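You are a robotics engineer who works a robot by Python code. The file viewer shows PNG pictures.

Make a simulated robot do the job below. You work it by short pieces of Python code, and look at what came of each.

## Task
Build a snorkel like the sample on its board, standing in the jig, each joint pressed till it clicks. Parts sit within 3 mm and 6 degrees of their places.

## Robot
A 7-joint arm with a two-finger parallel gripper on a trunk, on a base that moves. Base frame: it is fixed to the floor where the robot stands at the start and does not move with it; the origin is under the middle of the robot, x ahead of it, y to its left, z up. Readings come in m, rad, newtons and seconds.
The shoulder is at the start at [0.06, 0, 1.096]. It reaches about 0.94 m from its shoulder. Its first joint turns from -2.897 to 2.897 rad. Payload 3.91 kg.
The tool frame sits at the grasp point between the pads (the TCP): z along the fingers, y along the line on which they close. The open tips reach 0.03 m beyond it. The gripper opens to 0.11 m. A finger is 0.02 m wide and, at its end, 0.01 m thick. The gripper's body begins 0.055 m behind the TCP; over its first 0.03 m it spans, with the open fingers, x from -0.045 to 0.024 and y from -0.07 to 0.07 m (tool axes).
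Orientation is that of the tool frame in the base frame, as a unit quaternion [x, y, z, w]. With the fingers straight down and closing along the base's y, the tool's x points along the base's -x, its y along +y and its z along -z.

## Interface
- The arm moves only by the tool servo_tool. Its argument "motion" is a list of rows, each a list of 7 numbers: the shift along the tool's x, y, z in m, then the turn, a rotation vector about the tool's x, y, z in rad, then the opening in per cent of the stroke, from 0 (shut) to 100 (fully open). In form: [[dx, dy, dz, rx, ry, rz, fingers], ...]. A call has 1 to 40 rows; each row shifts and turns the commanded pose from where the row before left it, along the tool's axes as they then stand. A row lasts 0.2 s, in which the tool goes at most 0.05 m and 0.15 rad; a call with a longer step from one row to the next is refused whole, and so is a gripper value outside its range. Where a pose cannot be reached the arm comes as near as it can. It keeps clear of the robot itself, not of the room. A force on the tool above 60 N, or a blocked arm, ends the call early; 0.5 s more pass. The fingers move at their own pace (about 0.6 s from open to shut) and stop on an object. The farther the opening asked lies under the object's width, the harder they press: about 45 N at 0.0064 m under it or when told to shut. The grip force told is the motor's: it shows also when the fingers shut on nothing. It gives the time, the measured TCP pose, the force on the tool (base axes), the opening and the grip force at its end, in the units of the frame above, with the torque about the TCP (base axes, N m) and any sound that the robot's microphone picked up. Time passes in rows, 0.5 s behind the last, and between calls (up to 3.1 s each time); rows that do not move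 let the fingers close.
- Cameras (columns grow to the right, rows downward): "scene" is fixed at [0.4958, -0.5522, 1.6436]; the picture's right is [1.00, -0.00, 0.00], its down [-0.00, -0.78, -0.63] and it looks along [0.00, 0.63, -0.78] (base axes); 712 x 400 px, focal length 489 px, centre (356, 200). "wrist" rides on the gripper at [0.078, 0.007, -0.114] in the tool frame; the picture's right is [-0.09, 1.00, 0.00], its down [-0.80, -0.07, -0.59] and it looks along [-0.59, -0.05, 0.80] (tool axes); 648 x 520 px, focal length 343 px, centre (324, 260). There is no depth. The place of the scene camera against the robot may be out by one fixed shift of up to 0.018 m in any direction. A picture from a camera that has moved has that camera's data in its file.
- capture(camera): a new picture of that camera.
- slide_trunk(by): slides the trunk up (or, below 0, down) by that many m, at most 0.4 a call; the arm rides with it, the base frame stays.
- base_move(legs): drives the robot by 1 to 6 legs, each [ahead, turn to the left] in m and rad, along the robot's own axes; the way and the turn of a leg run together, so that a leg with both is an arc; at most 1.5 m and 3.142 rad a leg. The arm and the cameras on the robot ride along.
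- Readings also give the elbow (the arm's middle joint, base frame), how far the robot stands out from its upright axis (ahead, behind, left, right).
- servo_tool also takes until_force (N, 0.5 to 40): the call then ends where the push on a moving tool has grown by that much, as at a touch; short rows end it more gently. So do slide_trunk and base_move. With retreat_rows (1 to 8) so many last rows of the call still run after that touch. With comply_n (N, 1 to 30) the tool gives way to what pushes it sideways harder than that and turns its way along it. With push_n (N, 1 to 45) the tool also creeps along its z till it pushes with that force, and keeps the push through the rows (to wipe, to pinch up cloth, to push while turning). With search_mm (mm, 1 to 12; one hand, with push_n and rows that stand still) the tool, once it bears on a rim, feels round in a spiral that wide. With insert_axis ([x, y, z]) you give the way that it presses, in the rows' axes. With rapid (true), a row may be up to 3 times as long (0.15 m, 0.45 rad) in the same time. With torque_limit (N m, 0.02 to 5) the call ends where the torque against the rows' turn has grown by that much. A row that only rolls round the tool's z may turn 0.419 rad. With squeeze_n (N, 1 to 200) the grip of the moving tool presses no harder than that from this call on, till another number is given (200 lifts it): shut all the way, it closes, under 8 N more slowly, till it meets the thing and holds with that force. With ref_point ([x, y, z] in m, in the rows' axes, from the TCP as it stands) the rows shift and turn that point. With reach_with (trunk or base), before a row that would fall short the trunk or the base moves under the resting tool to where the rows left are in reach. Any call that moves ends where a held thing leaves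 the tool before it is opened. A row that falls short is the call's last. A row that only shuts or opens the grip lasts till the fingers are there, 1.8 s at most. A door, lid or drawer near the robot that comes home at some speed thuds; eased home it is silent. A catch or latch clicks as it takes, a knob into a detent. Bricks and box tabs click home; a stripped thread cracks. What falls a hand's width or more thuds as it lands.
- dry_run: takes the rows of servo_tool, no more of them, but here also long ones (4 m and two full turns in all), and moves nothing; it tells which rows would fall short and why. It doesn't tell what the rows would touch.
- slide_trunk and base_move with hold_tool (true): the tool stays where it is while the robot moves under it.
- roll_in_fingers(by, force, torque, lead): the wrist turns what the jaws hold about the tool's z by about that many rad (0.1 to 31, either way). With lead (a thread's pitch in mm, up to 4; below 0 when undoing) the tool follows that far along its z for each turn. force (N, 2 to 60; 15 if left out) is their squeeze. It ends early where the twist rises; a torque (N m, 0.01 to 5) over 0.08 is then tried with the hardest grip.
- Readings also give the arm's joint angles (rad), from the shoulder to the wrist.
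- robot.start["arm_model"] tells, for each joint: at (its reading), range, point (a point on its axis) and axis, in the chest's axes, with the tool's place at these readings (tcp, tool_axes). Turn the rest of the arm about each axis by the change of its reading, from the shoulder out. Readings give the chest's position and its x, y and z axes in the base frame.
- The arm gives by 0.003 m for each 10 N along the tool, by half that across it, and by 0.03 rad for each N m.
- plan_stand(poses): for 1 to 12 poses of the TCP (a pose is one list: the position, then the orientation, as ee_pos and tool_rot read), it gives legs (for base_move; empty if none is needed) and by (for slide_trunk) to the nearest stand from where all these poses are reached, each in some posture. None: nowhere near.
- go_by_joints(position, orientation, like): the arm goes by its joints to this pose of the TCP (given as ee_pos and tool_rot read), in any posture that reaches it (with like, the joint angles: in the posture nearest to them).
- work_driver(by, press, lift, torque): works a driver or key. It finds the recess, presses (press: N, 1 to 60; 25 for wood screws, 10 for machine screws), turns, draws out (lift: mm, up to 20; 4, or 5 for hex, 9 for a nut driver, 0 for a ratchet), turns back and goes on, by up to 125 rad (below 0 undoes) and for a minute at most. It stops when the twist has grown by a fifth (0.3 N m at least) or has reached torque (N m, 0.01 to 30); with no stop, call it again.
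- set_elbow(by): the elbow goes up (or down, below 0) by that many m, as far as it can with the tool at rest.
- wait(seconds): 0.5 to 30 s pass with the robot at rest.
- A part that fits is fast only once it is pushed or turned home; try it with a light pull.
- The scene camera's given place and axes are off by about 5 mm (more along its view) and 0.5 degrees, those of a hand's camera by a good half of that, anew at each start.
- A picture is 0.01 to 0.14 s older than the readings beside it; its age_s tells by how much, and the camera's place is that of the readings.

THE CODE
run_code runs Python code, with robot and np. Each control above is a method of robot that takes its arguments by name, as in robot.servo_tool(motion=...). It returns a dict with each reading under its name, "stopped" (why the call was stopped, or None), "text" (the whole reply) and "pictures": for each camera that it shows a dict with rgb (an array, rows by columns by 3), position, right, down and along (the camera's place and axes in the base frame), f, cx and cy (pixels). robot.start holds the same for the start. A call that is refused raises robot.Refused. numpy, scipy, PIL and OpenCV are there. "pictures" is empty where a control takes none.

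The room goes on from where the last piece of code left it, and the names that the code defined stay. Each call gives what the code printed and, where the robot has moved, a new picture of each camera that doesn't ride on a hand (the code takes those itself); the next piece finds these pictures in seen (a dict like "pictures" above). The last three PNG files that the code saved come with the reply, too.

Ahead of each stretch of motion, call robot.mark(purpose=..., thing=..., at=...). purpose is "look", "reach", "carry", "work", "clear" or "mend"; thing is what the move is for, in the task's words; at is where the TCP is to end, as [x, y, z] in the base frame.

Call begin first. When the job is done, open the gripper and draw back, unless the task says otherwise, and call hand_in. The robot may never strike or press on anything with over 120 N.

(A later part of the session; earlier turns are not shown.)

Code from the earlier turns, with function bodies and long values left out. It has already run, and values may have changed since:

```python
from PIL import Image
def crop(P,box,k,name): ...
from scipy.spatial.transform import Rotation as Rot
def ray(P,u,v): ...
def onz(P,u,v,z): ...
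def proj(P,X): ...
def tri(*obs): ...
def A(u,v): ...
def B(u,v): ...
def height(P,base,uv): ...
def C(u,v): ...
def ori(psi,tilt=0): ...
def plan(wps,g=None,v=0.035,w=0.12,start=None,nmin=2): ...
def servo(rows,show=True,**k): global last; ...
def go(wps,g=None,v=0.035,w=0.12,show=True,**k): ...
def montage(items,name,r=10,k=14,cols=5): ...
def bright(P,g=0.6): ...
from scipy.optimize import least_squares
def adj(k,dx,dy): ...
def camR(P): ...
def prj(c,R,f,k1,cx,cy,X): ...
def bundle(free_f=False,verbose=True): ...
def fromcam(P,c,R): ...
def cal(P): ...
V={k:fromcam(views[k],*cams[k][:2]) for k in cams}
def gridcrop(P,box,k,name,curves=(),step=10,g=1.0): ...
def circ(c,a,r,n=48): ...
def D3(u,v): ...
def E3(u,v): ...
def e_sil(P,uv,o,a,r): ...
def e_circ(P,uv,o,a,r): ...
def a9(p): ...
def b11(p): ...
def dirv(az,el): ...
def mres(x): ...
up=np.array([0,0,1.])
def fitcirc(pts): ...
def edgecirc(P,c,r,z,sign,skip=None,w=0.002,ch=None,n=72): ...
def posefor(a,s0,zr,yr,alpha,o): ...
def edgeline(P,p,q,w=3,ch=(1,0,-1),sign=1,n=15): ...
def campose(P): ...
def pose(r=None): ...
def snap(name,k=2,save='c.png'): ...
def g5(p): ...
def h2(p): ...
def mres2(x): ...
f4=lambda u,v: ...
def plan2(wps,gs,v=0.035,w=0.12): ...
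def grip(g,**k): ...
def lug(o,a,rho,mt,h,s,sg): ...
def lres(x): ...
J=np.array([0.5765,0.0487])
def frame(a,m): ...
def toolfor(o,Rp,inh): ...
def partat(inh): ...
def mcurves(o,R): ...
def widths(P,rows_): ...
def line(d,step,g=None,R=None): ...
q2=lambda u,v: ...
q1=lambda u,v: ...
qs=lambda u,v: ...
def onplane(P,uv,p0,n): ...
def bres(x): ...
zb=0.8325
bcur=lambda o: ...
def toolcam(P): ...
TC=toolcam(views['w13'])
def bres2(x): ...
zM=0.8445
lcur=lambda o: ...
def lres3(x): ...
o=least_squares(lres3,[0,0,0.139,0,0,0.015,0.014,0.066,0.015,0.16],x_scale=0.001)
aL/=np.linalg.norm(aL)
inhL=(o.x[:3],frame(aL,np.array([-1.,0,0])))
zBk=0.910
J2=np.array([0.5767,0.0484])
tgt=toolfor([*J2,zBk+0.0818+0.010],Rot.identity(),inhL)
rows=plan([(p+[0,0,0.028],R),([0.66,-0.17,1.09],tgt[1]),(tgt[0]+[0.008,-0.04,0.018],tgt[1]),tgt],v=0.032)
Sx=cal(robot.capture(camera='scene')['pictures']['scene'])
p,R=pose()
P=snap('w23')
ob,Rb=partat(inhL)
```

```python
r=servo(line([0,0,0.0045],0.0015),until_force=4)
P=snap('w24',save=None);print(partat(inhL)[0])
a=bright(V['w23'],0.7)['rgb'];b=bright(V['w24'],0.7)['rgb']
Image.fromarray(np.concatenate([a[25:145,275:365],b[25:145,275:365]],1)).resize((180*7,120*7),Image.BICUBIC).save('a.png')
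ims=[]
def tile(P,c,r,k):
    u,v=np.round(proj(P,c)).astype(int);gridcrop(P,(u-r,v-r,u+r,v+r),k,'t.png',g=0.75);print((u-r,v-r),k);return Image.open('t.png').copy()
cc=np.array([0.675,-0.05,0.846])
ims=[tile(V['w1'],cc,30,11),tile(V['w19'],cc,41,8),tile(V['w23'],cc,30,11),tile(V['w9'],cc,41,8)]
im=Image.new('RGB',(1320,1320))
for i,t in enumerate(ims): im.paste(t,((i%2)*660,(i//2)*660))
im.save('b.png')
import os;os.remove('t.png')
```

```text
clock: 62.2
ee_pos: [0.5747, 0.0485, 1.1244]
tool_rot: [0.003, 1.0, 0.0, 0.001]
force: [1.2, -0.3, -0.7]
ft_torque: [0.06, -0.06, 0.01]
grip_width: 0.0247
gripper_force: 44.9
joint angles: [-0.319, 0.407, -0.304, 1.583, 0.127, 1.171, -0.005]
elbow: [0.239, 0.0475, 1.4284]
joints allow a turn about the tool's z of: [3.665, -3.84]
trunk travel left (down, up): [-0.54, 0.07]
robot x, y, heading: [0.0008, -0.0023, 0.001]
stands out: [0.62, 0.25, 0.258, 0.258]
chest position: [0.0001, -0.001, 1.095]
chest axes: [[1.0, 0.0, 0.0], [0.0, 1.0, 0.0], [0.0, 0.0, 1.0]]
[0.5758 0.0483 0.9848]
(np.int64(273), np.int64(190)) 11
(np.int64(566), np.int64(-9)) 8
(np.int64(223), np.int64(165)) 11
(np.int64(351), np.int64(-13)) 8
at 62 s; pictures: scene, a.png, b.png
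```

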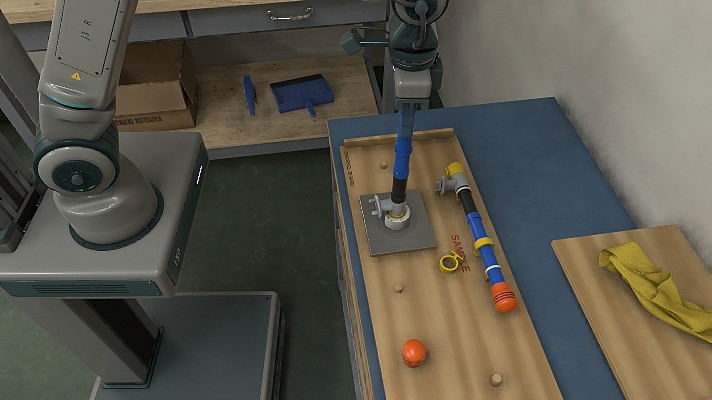

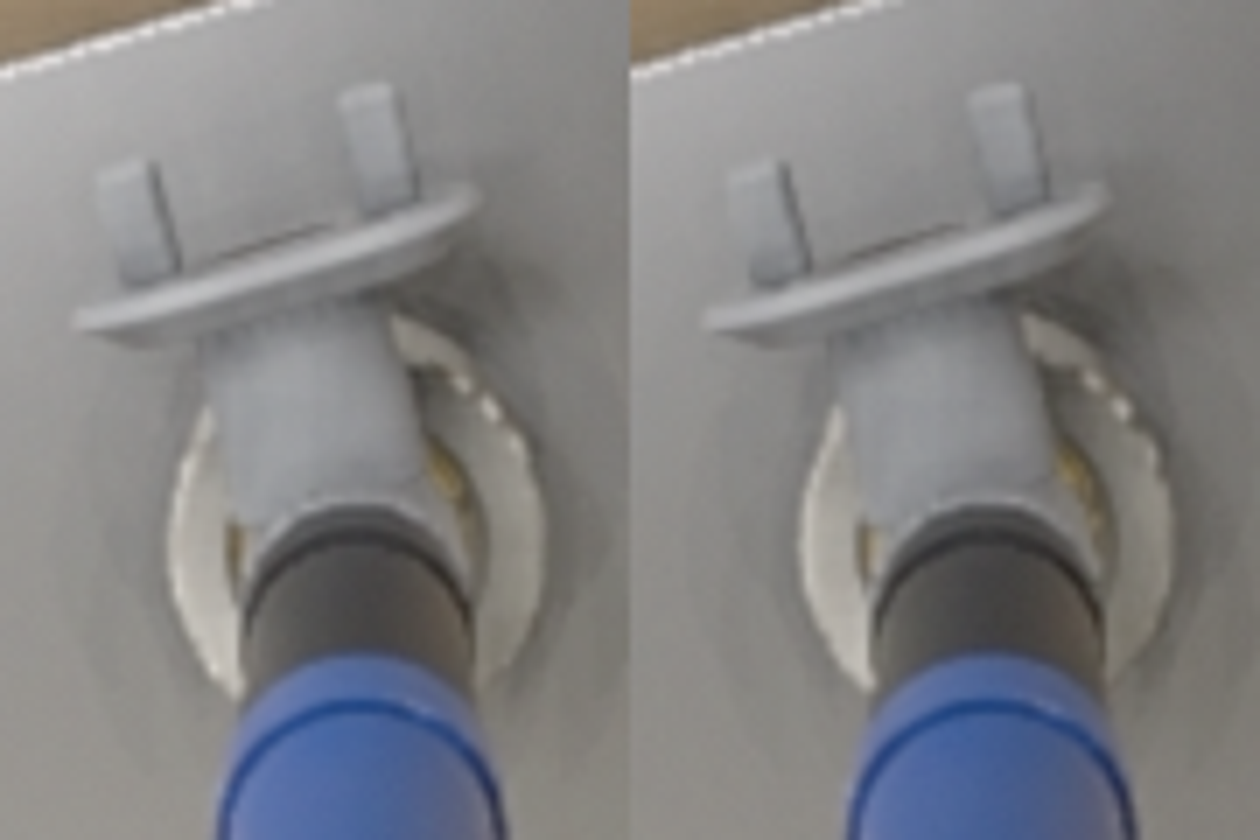

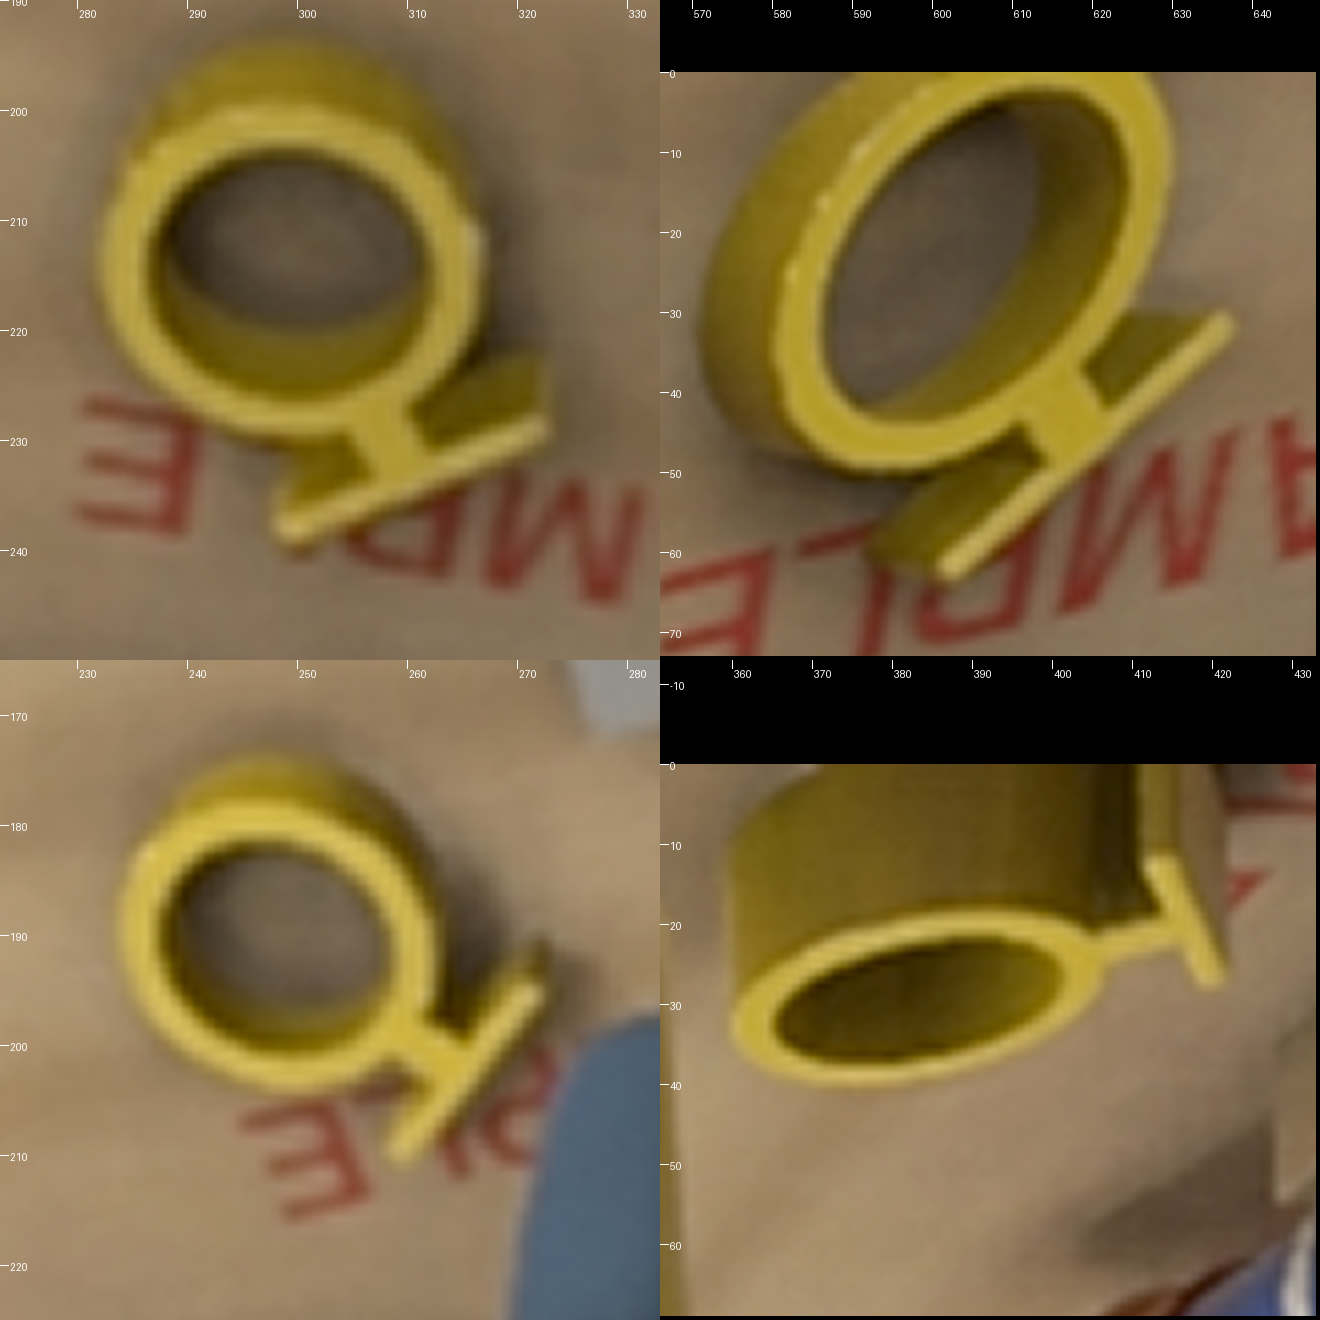

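```python
r=servo(line([0.0005,0,-0.007],0.00175),until_force=4,show=False);print(r['stopped'],r['force'])
snap('w25',save=None);print(partat(inhL)[0]);zBl=partat(inhL)[0][2]
T1=lambda u,v:(273+u/11,190+v/11);T2=lambda u,v:(566+(u-660)/8,-9+v/8);T3=lambda u,v:(223+u/11,165+(v-660)/11);T4=lambda u,v:(351+(u-660)/8,-13+(v-660)/8)
D=[('w1',T1,[(147,265),(285,148),(433,265),(295,405)],[(97,265),(486,265),(285,103),(200,415)],(278,532),(550,428),[(290,40)]),
('w19',T2,[(822,330),(1040,88),(1130,180),(890,421)],[(772,330),(1173,180),(880,472)],(943,575),(1230,318),[(698,330)]),
('w23',T3,[(158,935),(270,840),(395,960),(290,1053)],[(117,935),(440,960),(290,1095),(268,800)],(397,1160),(537,988),[(268,757)]),
('w9',T4,[(774,1025),(1064,975),(850,1066),(980,937)],[(732,1025),(850,1085),(990,906)],(1214,986),(1160,857),[])]
def cres(x):
    c=x[:3];ri,ro,yaw,dp,hw,h=x[3:9];t=dirv(yaw,0);s=np.cross(up,t);r=[]
    for k,T,I,O,a,b,bt in D:
        P=V[k];r+=[e_circ(P,T(*p),c,up,ri) for p in I]+[e_circ(P,T(*p),c,up,ro) for p in O]+list(proj(P,c+t*dp-s*hw)-T(*a))+list(proj(P,c+t*dp+s*hw)-T(*b))+[e_circ(P,T(*p),c-up*h,up,ro) for p in bt]
    return np.array(r)
o=least_squares(cres,[0.67,-0.055,0.847,0.0128,0.017,0.8,0.027,0.013,0.014],x_scale=0.001);cl=o.x;print(cl,np.degrees(cl[5]),np.abs(o.fun).max())
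def longrows(wps,g=45.):
    p,R=pose();out=[]
    for q,Q in wps: out.append([*map(float,R.inv().apply(q-p)),*map(float,(R.inv()*Q).as_rotvec()),g]);p,R=np.array(q),Q
    return out
th=36;ty=np.degrees(cl[5]);cc=np.array([cl[0],cl[1],zb+0.007])
def cpose(c,psi,th=th): R=ori(psi,th);return np.array(c)-R.apply([0,0,0.023]),R
p,R=pose()
for off in(0,25):
    ps=ty+off;pe=278.6+off
    base=[(p+[0,0,0.075],R),(np.array([0.60,-0.06,1.17]),ori(140,5)),cpose(cc+[0,0,0.15],ps+20,25),cpose(cc+[0,0,0.04],ps),cpose(cc,ps),cpose(cc+[0,0,0.1],ps)]
    cw=[cpose([0.63,-0.04,1.12],ps-50),cpose([*J2,1.18],pe),cpose([*J2,1.05],pe)]
    ccw=[cpose([0.64,-0.05,1.1],ps+80,20),cpose([0.6,0,1.19],ps+160,20),cpose([*J2,1.18],pe),cpose([*J2,1.05],pe)]
    print(off,'cw',robot.dry_run(motion=longrows(base+cw))['text']);print(off,'ccw',robot.dry_run(motion=longrows(base+ccw))['text'])
```

```text
stopped in row 5: the force on the tool changed by as much as was asked; the commanded pose now lies on the row's line, as far along as the tool got [0.7, 0.0, 1.5]
[0.5746 0.0482 0.9809]
[ 0.67   -0.0541  0.8461  0.0132  0.0173  0.789   0.0243  0.014   0.0119] 45.209155468387806 1.5702767981243284
0 cw would fall short: row 8, 9 (row 8: joint 7 at its end (1 is at the shoulder); short by 0.062 m and 0.663 rad; another posture of the arm reaches the last pose; with reach_with the robot looks for a place from which the rows are in reach)
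0 ccw every row is in reach
25 cw would fall short: row 8, 9 (row 8: joint 7 at its end (1 is at the shoulder); short by 0.025 m and 0.262 rad; another posture of the arm reaches the last pose; with reach_with the robot looks for a place from which the rows are in reach)
25 ccw every row is in reach
at 64 s; pictures: scene
```

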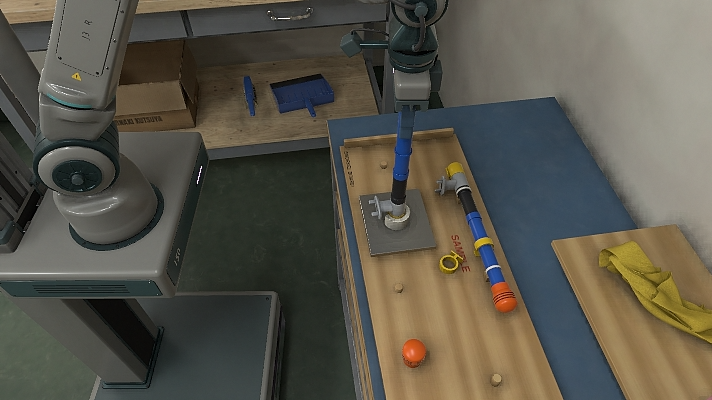

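```python
cin=np.array([-0.0047,0,0.0263]);zc=zb+0.0068
def cpose(c,psi,th=36): R=ori(psi,th);return np.array(c)-R.apply(cin),R
C0=np.array([cl[0],cl[1],zc])
p,R=pose()
robot.mark(purpose='clear',thing='blue tube',at=(p+[0,0,0.075]).tolist())
grip(42,show=False)
way=[(p+[0,0,0.075],R),(np.array([0.625,-0.045,1.17]),ori(135,8)),cpose(C0+[-0.005,-0.03,0.19],85,22),cpose(C0+[0,0,0.04],ty)]
rows=plan(way,g=50,v=0.04,w=0.14);print(len(rows),robot.dry_run(motion=rows)['text'])
def handpts():
    pts=[[x,y,z] for x in(-0.045,0.024) for y in(-0.07,0,0.07) for z in(-0.055,-0.085)]+[[x,y,z] for x in(-0.01,0.01) for y in(-0.042,0.042,-0.027,0.027) for z in(0.03,0,-0.03)]
    pts+=[[0.078+a,0.007+b,-0.114+c] for a in(-0.02,0.03) for b in(-0.025,0.025) for c in(-0.035,0.01)]+[[0.07*np.cos(t),0.07*np.sin(t),z] for t in np.arange(0,6.28,0.52) for z in(-0.13,-0.2)]
    return np.array(pts)
def clearance(rows,top=1.153,extra=None):
    p,R=pose();H=handpts();out=[]
    for r in rows:
        p=p+R.apply(r[:3]);R=R*Rot.from_rotvec(r[3:6]);Q=p+R.apply(H);d=np.hypot(np.linalg.norm(Q[:,:2]-J2,axis=1),np.maximum(0,Q[:,2]-top))-0.0125;out.append((round(float(d.min()),3),round(float(Q[:,2].min()),3)))
    return out
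print(clearance(rows))
```

```text
22 every row is in reach
[(0.015, 1.106), (0.015, 1.14), (0.018, 1.165), (0.013, 1.163), (0.0, 1.16), (0.01, 1.156), (0.034, 1.15), (0.058, 1.144), (0.076, 1.138), (0.091, 1.127), (0.105, 1.113), (0.108, 1.096), (0.102, 1.077), (0.1, 1.056), (0.1, 1.035), (0.101, 1.014), (0.103, 0.989), (0.099, 0.963), (0.088, 0.934), (0.076, 0.904), (0.067, 0.884), (0.063, 0.873)]
at 65 s; pictures: scene
```

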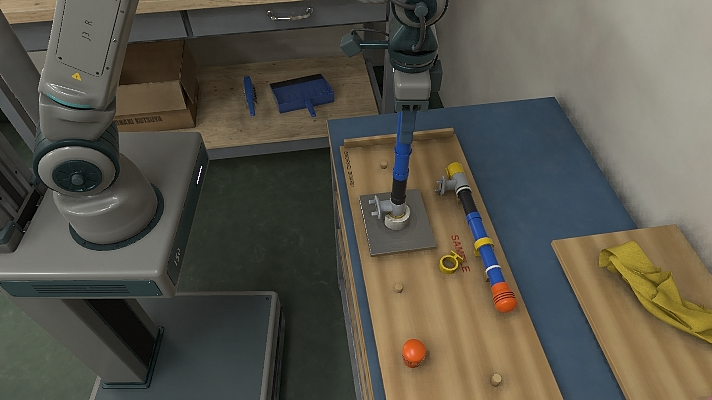

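```python
way=[(p+[0,0,0.085],R),(np.array([0.625,-0.045,1.195]),ori(135,8)),cpose(C0+[-0.005,-0.03,0.19],85,22),cpose(C0+[0,0,0.04],ty)]
rows=plan(way,g=50,v=0.04,w=0.14);print(clearance(rows))
robot.mark(purpose='reach',thing='clip',at=cpose(C0,ty)[0].tolist())
servo(rows)
P=snap('w26')
def ccur(c,yaw,a=up):
    t=dirv(yaw,0);s=np.cross(up,t);c=np.array(c);return [circ(c,a,0.0132),circ(c,a,0.0173),np.array([c+t*0.0243-s*0.014,c+t*0.0243+s*0.014])]
gridcrop(P,(240,130,420,310),6,'a.png',ccur(cl[:3],cl[5]),g=0.7);print(pose()[0],way[-1][0])
```

```text
[(0.015, 1.107), (0.015, 1.141), (0.022, 1.174), (0.02, 1.174), (0.012, 1.173), (0.014, 1.171), (0.033, 1.169), (0.056, 1.167), (0.075, 1.164), (0.089, 1.155), (0.104, 1.139), (0.11, 1.118), (0.113, 1.092), (0.104, 1.065), (0.101, 1.039), (0.101, 1.014), (0.102, 0.988), (0.099, 0.961), (0.088, 0.933), (0.076, 0.903), (0.067, 0.883), (0.063, 0.873)]
clock: 69.7
ee_pos: [0.6644, -0.0604, 0.9028]
tool_rot: [0.877, 0.367, 0.285, -0.121]
force: [0.7, 0.1, 0.1]
ft_torque: [-0.01, -0.01, 0.04]
grip_width: 0.0544
gripper_force: 0.2
joint angles: [0.042, 0.843, -0.323, 1.693, 1.346, 0.789, 1.037]
elbow: [0.3675, -0.0257, 1.3208]
joints allow a turn about the tool's z of: [1.92, -5.76]
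trunk travel left (down, up): [-0.54, 0.07]
robot x, y, heading: [0.0008, -0.0023, 0.001]
stands out: [0.709, 0.25, 0.258, 0.258]
chest position: [-0.001, 0.0, 1.096]
chest axes: [[1.0, 0.0, 0.0], [0.0, 1.0, 0.0], [0.0, 0.0, 1.0]]
[ 0.6641 -0.0603  0.9028] [ 0.6618 -0.0623  0.9033]
at 70 s; pictures: scene, c.png, a.png
```

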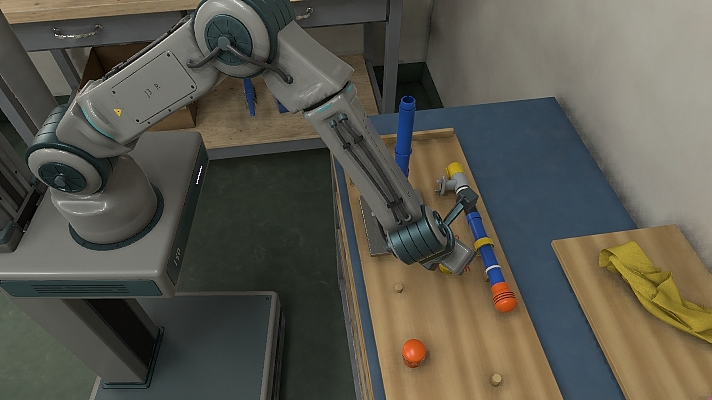

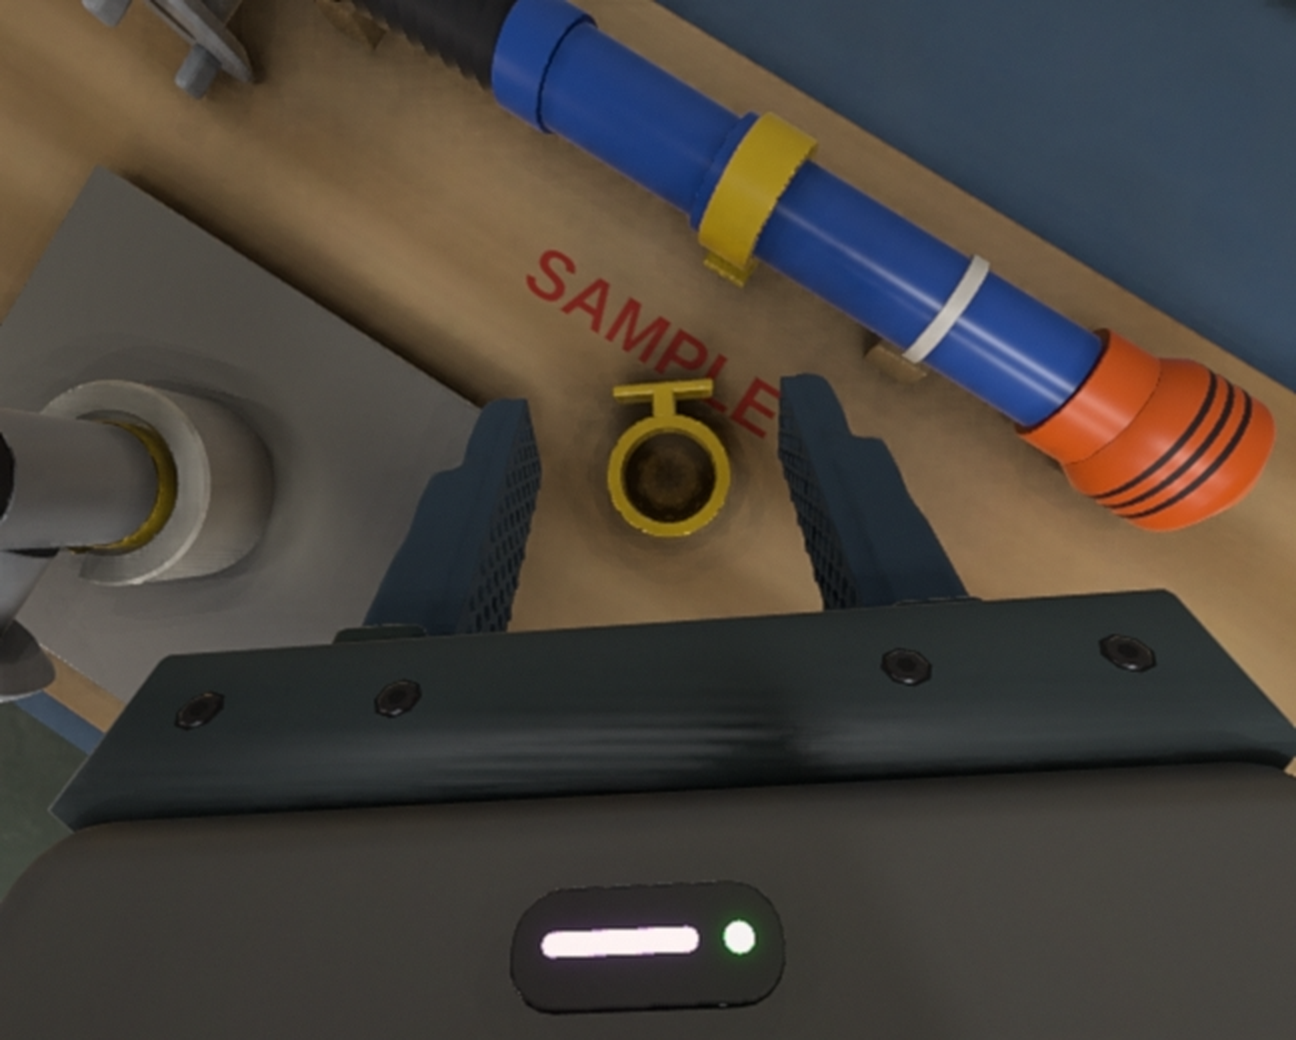

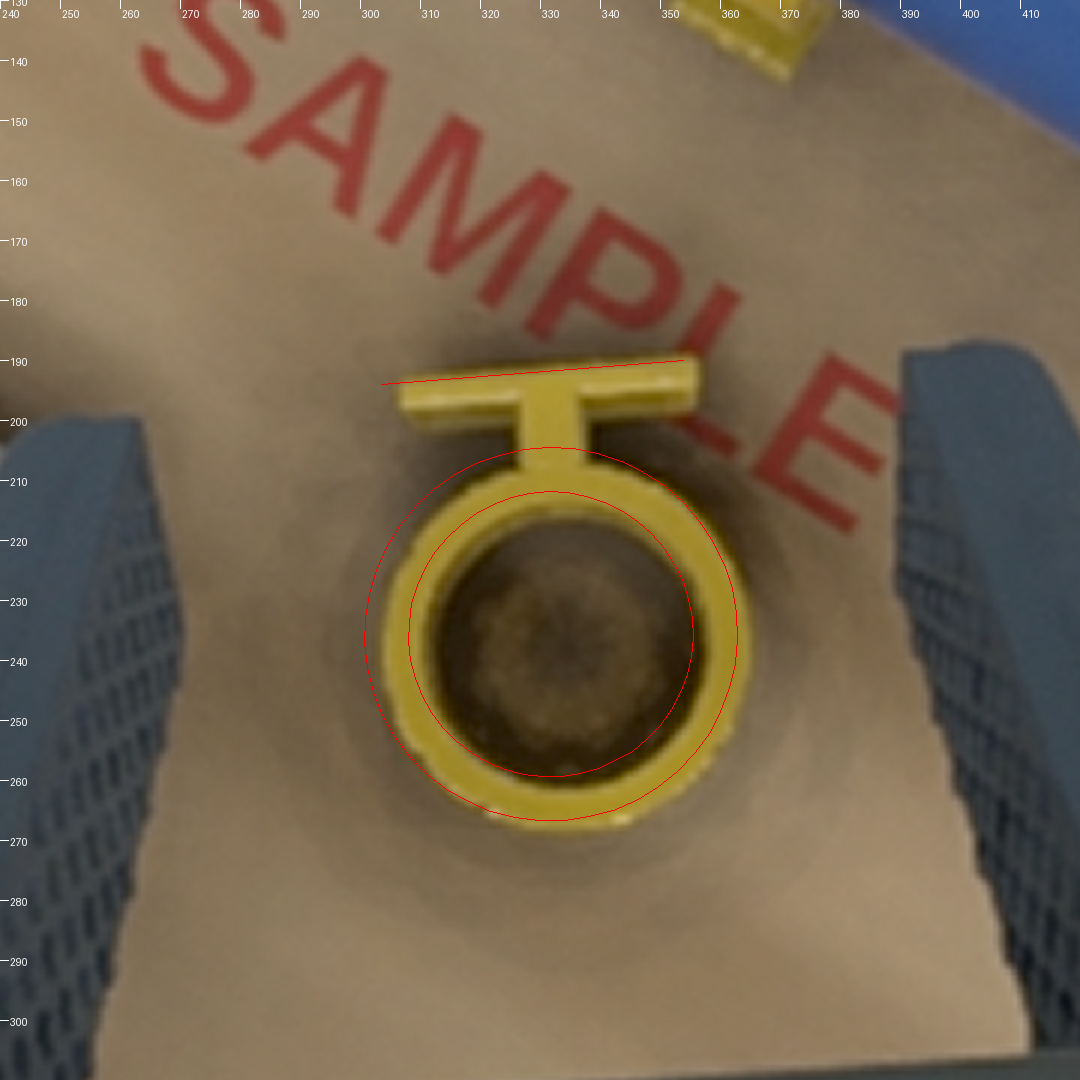

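```python
cn=onz(V['w26'],334.3,237.5,0.8461);print(cn)
C0=np.array([cn[0],cn[1],zc])
r=go([cpose(C0+[0,0,0.016],ty),cpose(C0,ty)],g=42,v=0.01,until_force=3)
P=snap('w27');print(pose()[0],cpose(C0,ty)[0])
gridcrop(P,(240,130,420,310),6,'a.png',ccur(cn,cl[5]),g=0.7)
```

```text
[ 0.6702 -0.0558  0.8461]
clock: 71.8
ee_pos: [0.6618, -0.066, 0.8643]
tool_rot: [0.878, 0.365, 0.285, -0.121]
force: [0.4, 0.7, 0.7]
ft_torque: [0.01, -0.04, -0.03]
grip_width: 0.0459
gripper_force: 0.0
joint angles: [0.079, 0.915, -0.286, 1.686, 1.41, 0.757, 0.949]
elbow: [0.3791, -0.0363, 1.3027]
joints allow a turn about the tool's z of: [1.92, -5.76]
trunk travel left (down, up): [-0.54, 0.07]
robot x, y, heading: [0.0008, -0.0023, 0.001]
stands out: [0.703, 0.25, 0.258, 0.258]
chest position: [-0.001, 0.0, 1.096]
chest axes: [[1.0, 0.0, 0.0], [0.0, 1.0, 0.0], [0.0, 0.0, 1.0]]
[ 0.662  -0.0664  0.8643] [ 0.662  -0.0641  0.8633]
at 72 s; pictures: scene, c.png, a.png
```

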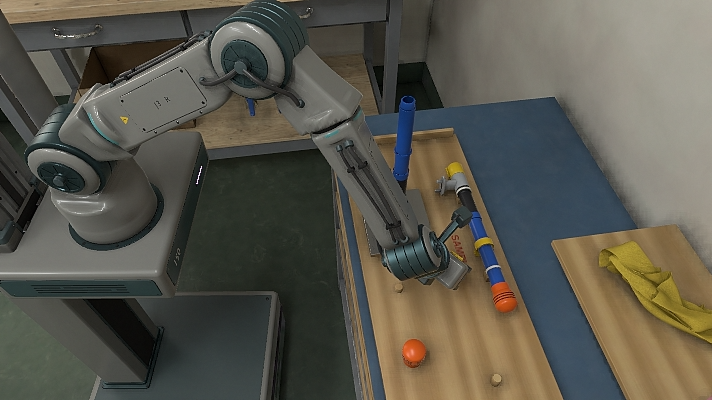

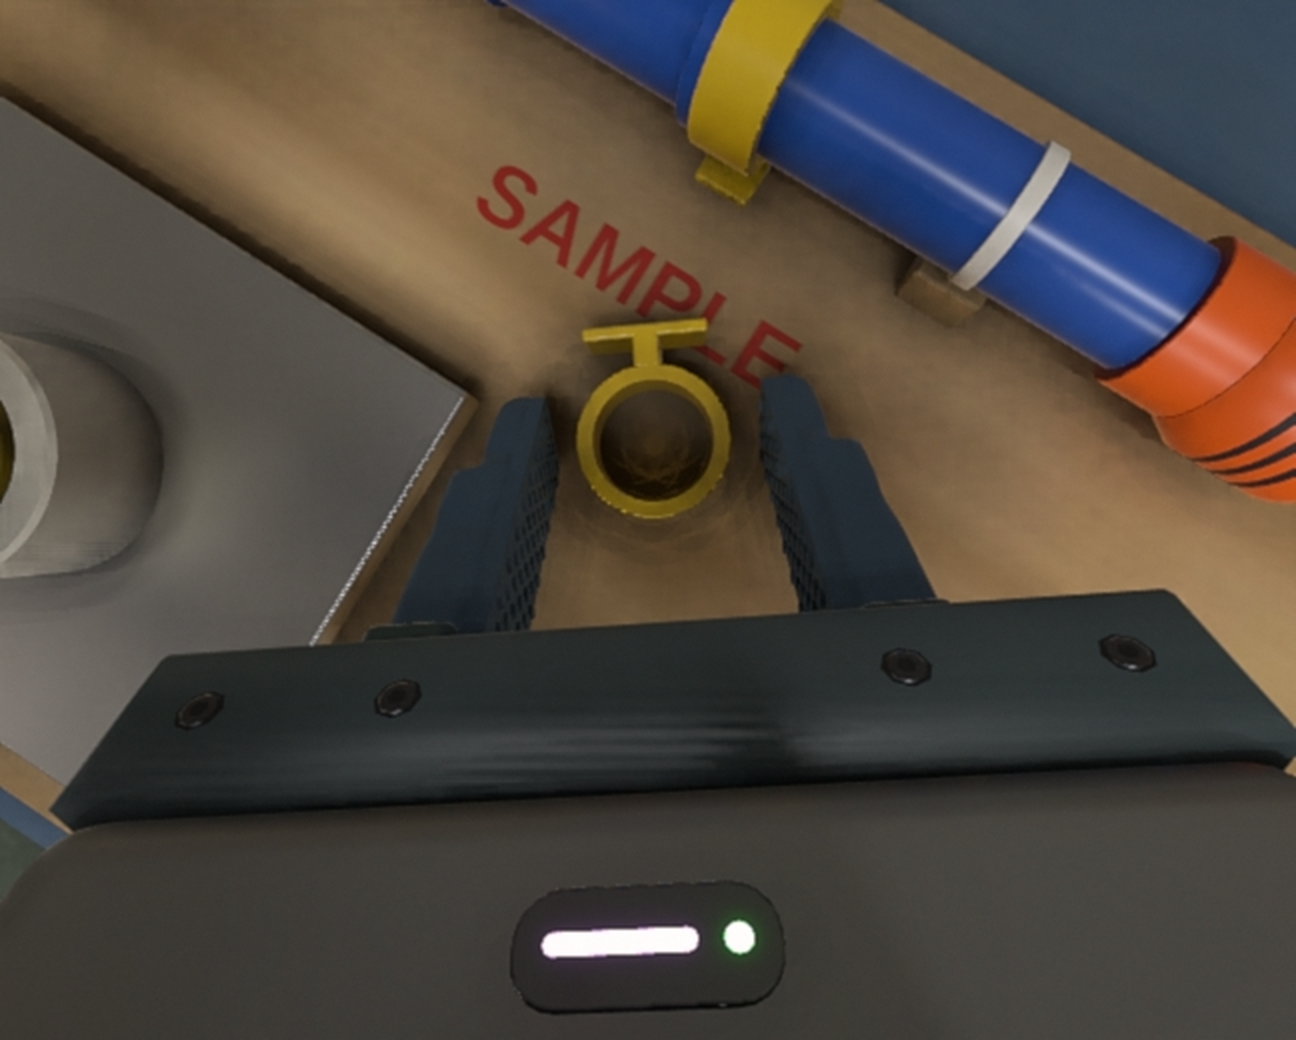

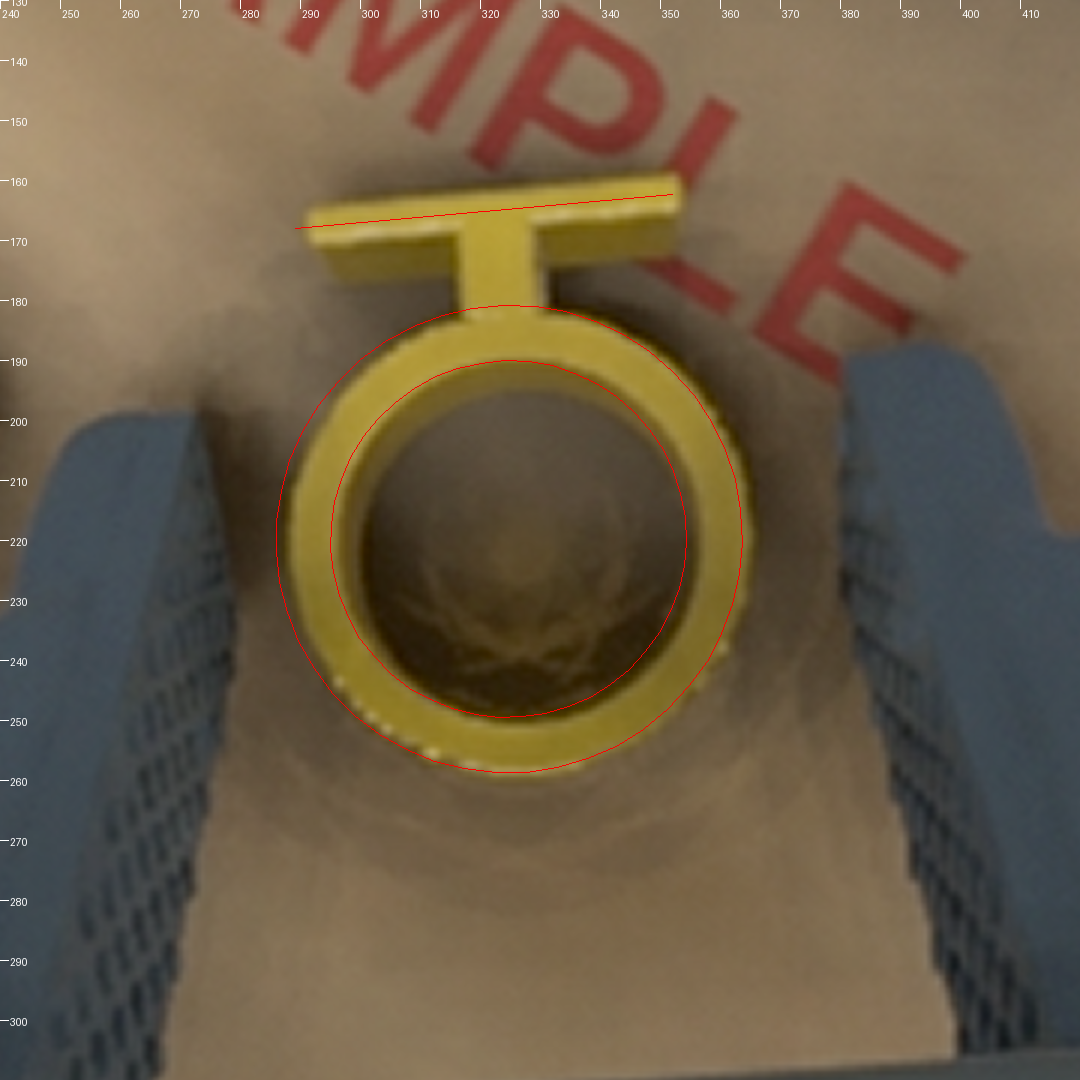

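```python
t=dirv(np.radians(ty),0)
servo(line(t*0.0018+[0,0,-0.001],0.003)+[[0,0,0,0,0,0,0.]],squeeze_n=40)
P=snap('w28');print(pose()[0])
gridcrop(P,(270,140,390,280),8,'a.png',g=0.7)
```

```text
clock: 72.7
ee_pos: [0.6636, -0.0633, 0.8626]
tool_rot: [0.878, 0.365, 0.285, -0.121]
force: [0.4, -1.1, 0.2]
ft_torque: [0.03, 0.01, 0.01]
grip_width: 0.0327
gripper_force: 40.2
joint angles: [0.077, 0.918, -0.284, 1.682, 1.412, 0.756, 0.951]
elbow: [0.381, -0.0361, 1.2979]
joints allow a turn about the tool's z of: [1.92, -5.76]
trunk travel left (down, up): [-0.54, 0.07]
robot x, y, heading: [0.0008, -0.0023, 0.001]
stands out: [0.699, 0.25, 0.258, 0.258]
chest position: [-0.0009, 0.0, 1.096]
chest axes: [[1.0, 0.0, -0.0001], [0.0, 1.0, 0.0], [0.0001, 0.0, 1.0]]
[ 0.6633 -0.0644  0.8622]
at 73 s; pictures: scene, c.png, a.png
```

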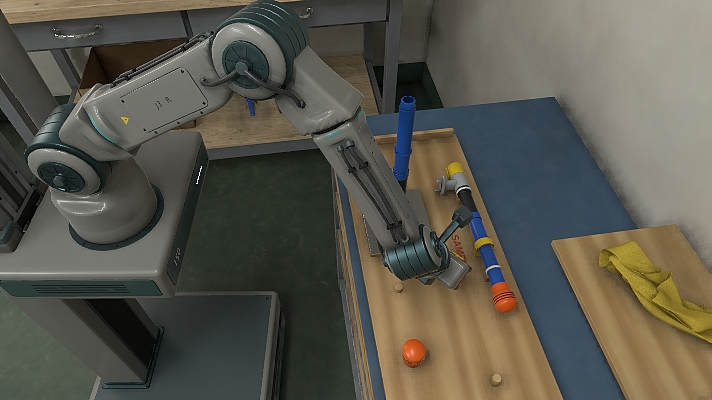

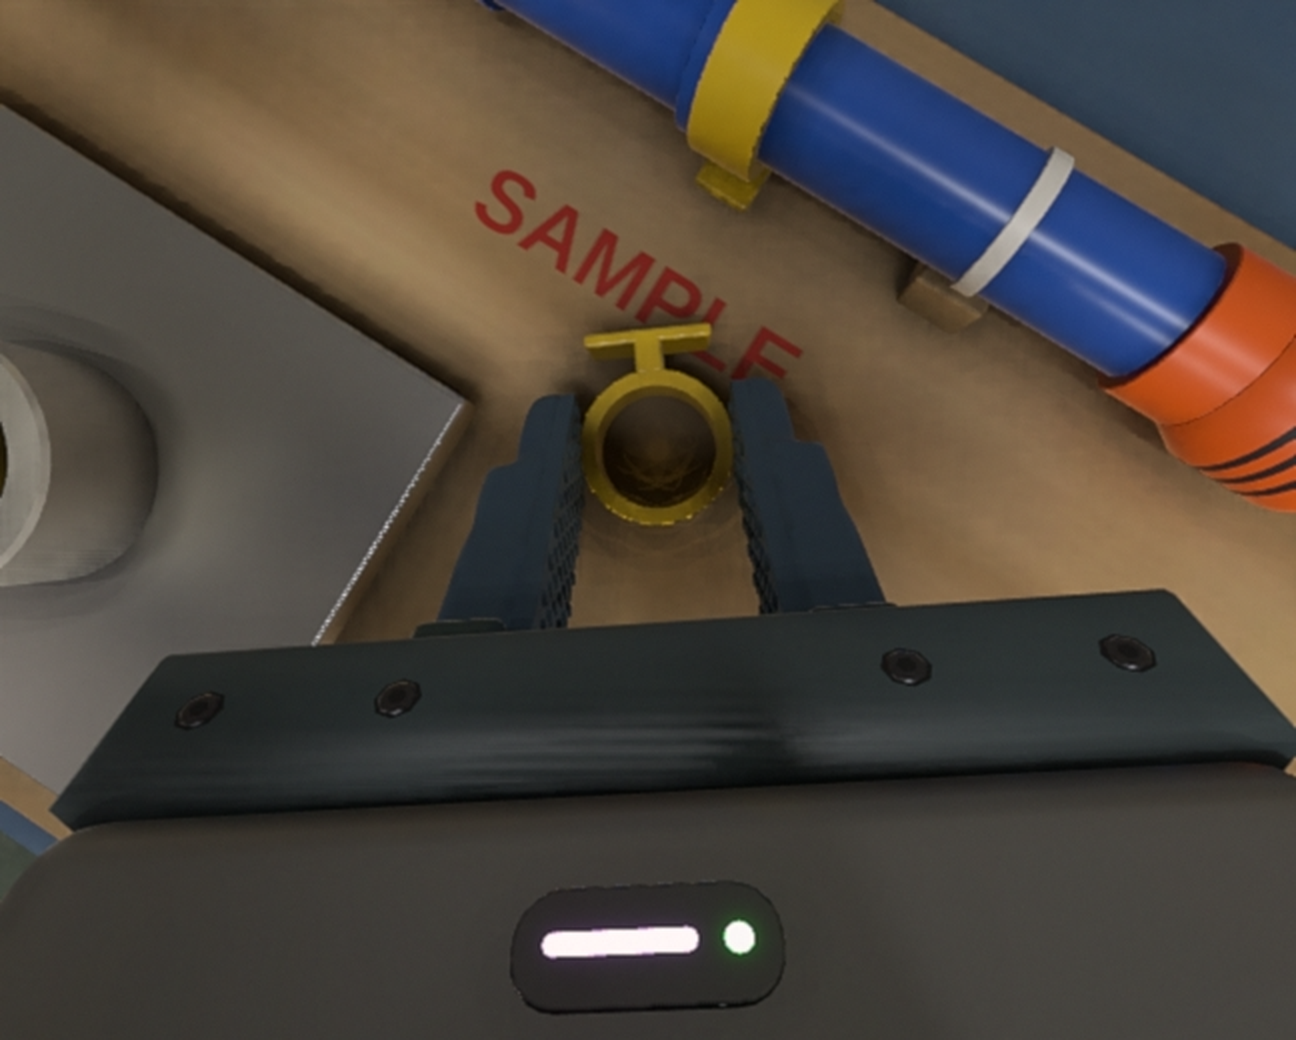

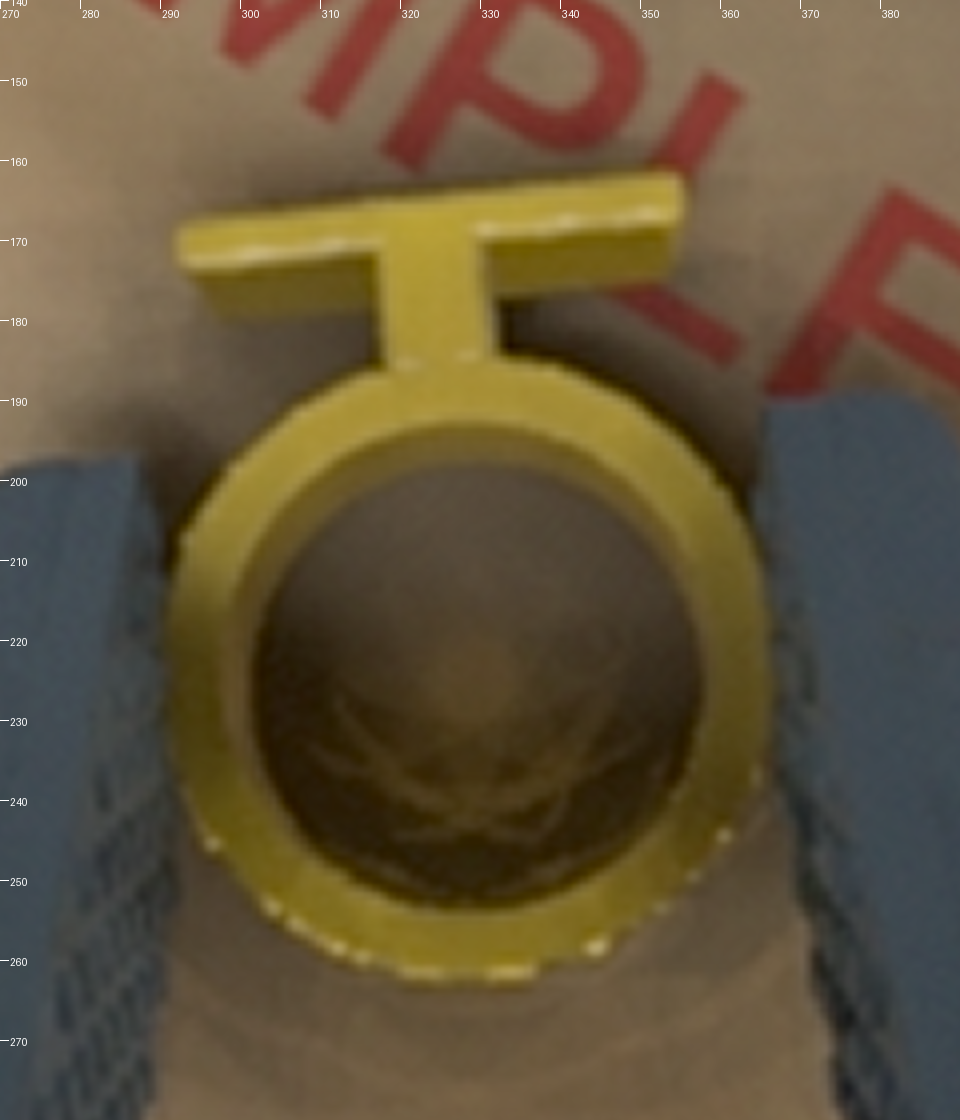

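```python
P=V['w28'];zt=0.8458
ci=edgecirc(P,onz(P,328.5,223.3,zt)[:2],0.0134,zt,1,None,0.001);co=edgecirc(P,onz(P,328.5,223.3,zt)[:2],0.017,zt,-1,[(30,62),(110,160),(290,340)],0.001,ch=(1,1,-1.5));print(ci,co)
e=edgeline(P,(296,167),(352,161.3),w=3,ch=(1,1,-1.5),sign=0);q=np.array([onz(P,*uv,zt) for uv in e]);d=q[-1]-q[0];pf=np.polyfit(q[:,0],q[:,1],1);yawc=np.degrees(np.arctan(pf[0]))+90;print('tab yaw',yawc)
cc=np.array([*((ci[0]+co[0])/2),zt]);p,R=pose();inhC=(R.inv().apply(cc-p),R.inv()*frame(up,dirv(np.radians(yawc),0)));print(inhC[0])
for k,e in(('w16',((526/2,160/2),(679/2,121/2))),):
    pass
P=V['w18'];gridcrop(P,(250,50,370,130),10,'a.png',mcurves(np.array([*J,zM]),frame(up,dirv(np.radians(188.6),0))),g=0.8)
ztop=zBl+0.1722;print('blue top',ztop)
def cgoal(c,yaw,tilt=0):
    Rp=frame(up,dirv(np.radians(yaw),0));pp,RR=toolfor(c,Rp,inhC)
    if tilt:
        RR=RR*Rot.from_rotvec([0,np.radians(-tilt),0]);pp=np.array(c)-RR.apply(inhC[0])
    return pp,RR
hovC=cgoal([*J2,ztop+0.0125+0.012],278.6)
way=[(p+[0,0,0.05],R),cgoal([0.665,-0.07,1.02],yawc+45,8),cgoal([0.64,-0.06,1.16],yawc+110,20),cgoal([0.595,0.0,1.20],yawc+175,14),hovC]
rows=plan(way,v=0.04,w=0.145);print(len(rows),robot.dry_run(motion=rows)['text']);print(clearance(rows))
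for r in rows:
    p=p+R.apply(r[:3]);R=R*Rot.from_rotvec(r[3:6]);print(p+R.apply(inhC[0]),end=' ')
```

```text
(array([ 0.6713, -0.0561]), np.float64(0.013416236313932059), np.float64(0.0002880490934349892)) (array([ 0.6713, -0.0562]), np.float64(0.01714563469202769), np.float64(0.000291598283430429))
tab yaw 46.03504221855511
[-0.0004 -0.      0.02  ]
blue top 1.1530890150979056
32 every row is in reach
[(0.065, 0.846), (0.065, 0.873), (0.07, 0.903), (0.079, 0.928), (0.088, 0.95), (0.092, 0.971), (0.098, 0.99), (0.098, 1.01), (0.1, 1.03), (0.105, 1.051), (0.114, 1.071), (0.117, 1.091), (0.109, 1.11), (0.1, 1.126), (0.091, 1.139), (0.081, 1.149), (0.071, 1.156), (0.06, 1.163), (0.05, 1.169), (0.042, 1.175), (0.036, 1.18), (0.028, 1.184), (0.025, 1.186), (0.024, 1.187), (0.025, 1.186), (0.024, 1.184), (0.023, 1.182), (0.021, 1.178), (0.02, 1.174), (0.018, 1.17), (0.017, 1.166), (0.017, 1.164)]
[ 0.6713 -0.0562  0.8601] [ 0.6713 -0.0562  0.887 ] [ 0.6704 -0.0564  0.9168] [ 0.6693 -0.0586  0.942 ] [ 0.6683 -0.0621  0.9642] [ 0.6673 -0.0658  0.9845] [ 0.6661 -0.0688  1.0039] [ 0.6648 -0.0701  1.0234] [ 0.6632 -0.0701  1.0438] [ 0.6608 -0.0697  1.0647] [ 0.6578 -0.0688  1.0853] [ 0.6544 -0.0675  1.1051] [ 0.6507 -0.0659  1.1232] [ 0.6469 -0.064   1.139 ] [ 0.6431 -0.0619  1.1518] [ 0.6395 -0.0596  1.161 ] [ 0.6347 -0.0555  1.1687] [ 0.629  -0.0493  1.1759] [ 0.6228 -0.0417  1.1826] [ 0.6163 -0.0331  1.1885] [ 0.6099 -0.024   1.1934] [ 0.6038 -0.0149  1.1971] [ 0.5986 -0.0063  1.1994] [0.5943 0.0013 1.2   ] [0.5906 0.0079 1.1997] [0.5874 0.0145 1.1985] [0.5845 0.0212 1.1965] [0.5819 0.0279 1.1934] [0.5798 0.0346 1.1893] [0.5781 0.0415 1.184 ] [0.5771 0.0461 1.1799] [0.5767 0.0484 1.1776]
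at 73 s; pictures: scene, a.png
```

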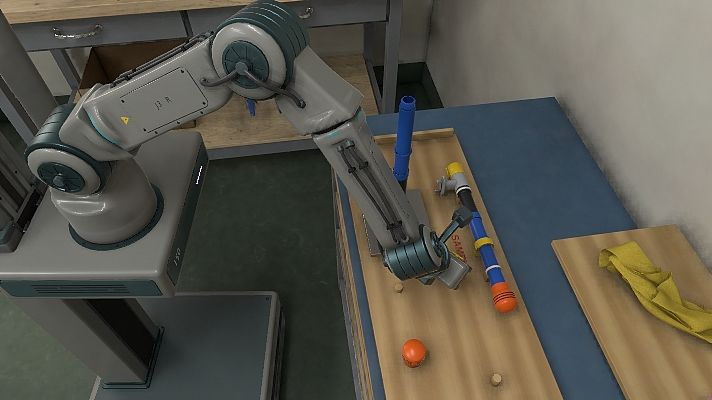

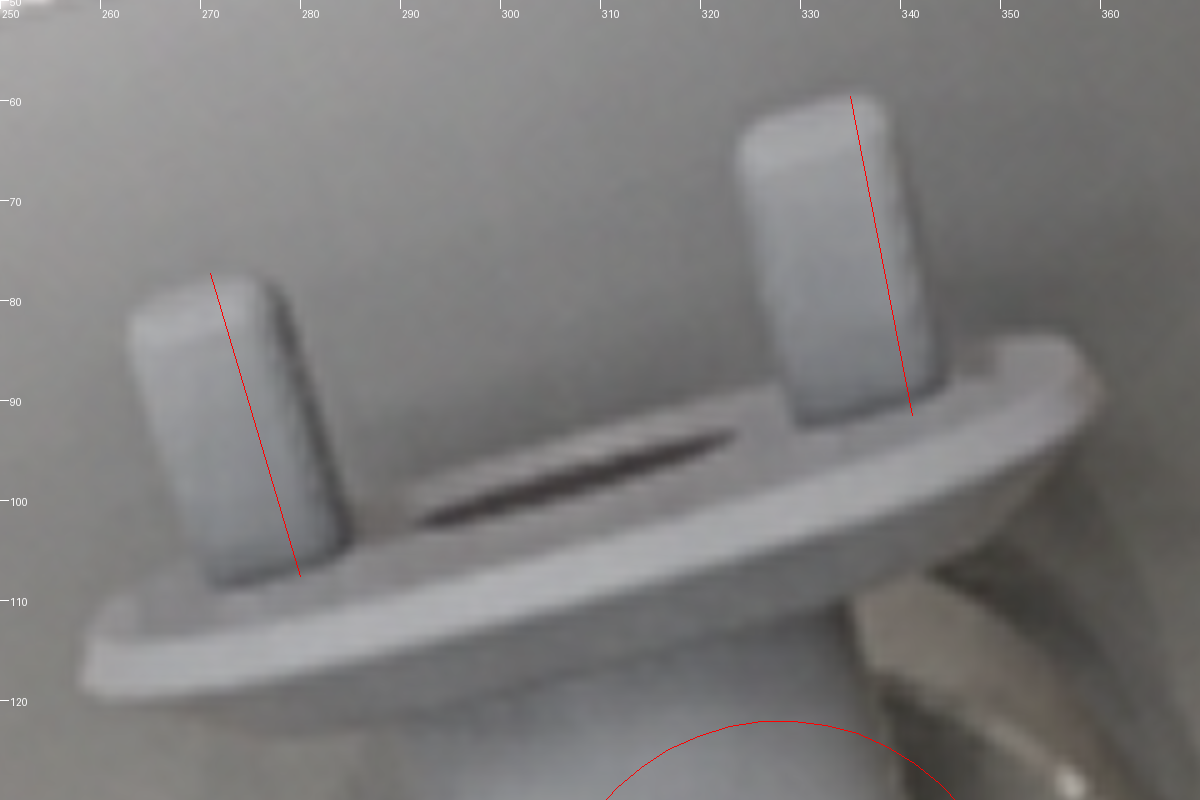

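```python
p,R=pose();YT=279.0
hovC=cgoal([*J2,ztop+0.0125+0.013],YT)
way=[(p+[0,0,0.05],R),cgoal([0.665,-0.07,1.02],yawc+45,8),cgoal([0.64,-0.06,1.16],yawc+110,20),cgoal([0.595,0.0,1.205],yawc+175,14),hovC]
robot.mark(purpose='carry',thing='clip',at=hovC[0].tolist())
servo(plan(way,v=0.04,w=0.145))
P=snap('w29');oc,Rc=partat(inhC);print(oc,Rc.as_matrix())
yy=np.arctan2(*Rc.apply([1,0,0])[1::-1])
gridcrop(P,(270,140,390,280),8,'a.png',[(c,'lime') for c in ccur(oc,yy,Rc.apply(up))]+[circ([*J2,ztop],up,0.008),circ([*J2,ztop-0.012],up,0.0125)],g=0.7)
```

```text
clock: 79.6
ee_pos: [0.5727, 0.0617, 1.1943]
tool_rot: [0.716, -0.625, 0.238, 0.202]
force: [0.8, -0.4, 0.1]
ft_torque: [-0.02, 0.0, 0.0]
grip_width: 0.0327
gripper_force: 39.9
joint angles: [-0.398, 0.4, -0.065, 1.484, -0.602, 1.424, -1.227]
elbow: [0.2283, 0.0693, 1.4332]
joints allow a turn about the tool's z of: [5.411, -1.92]
trunk travel left (down, up): [-0.54, 0.07]
robot x, y, heading: [0.0008, -0.0023, 0.001]
stands out: [0.627, 0.25, 0.258, 0.258]
chest position: [-0.0007, 0.0003, 1.0959]
chest axes: [[1.0, 0.0, -0.0003], [0.0, 1.0, -0.0003], [0.0003, 0.0003, 1.0]]
[0.5742 0.0511 1.178 ] [[ 0.1523  0.9883 -0.0046]
 [-0.9883  0.1523  0.0047]
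 [ 0.0053  0.0038  1.    ]]
at 80 s; pictures: scene, c.png, a.png
```

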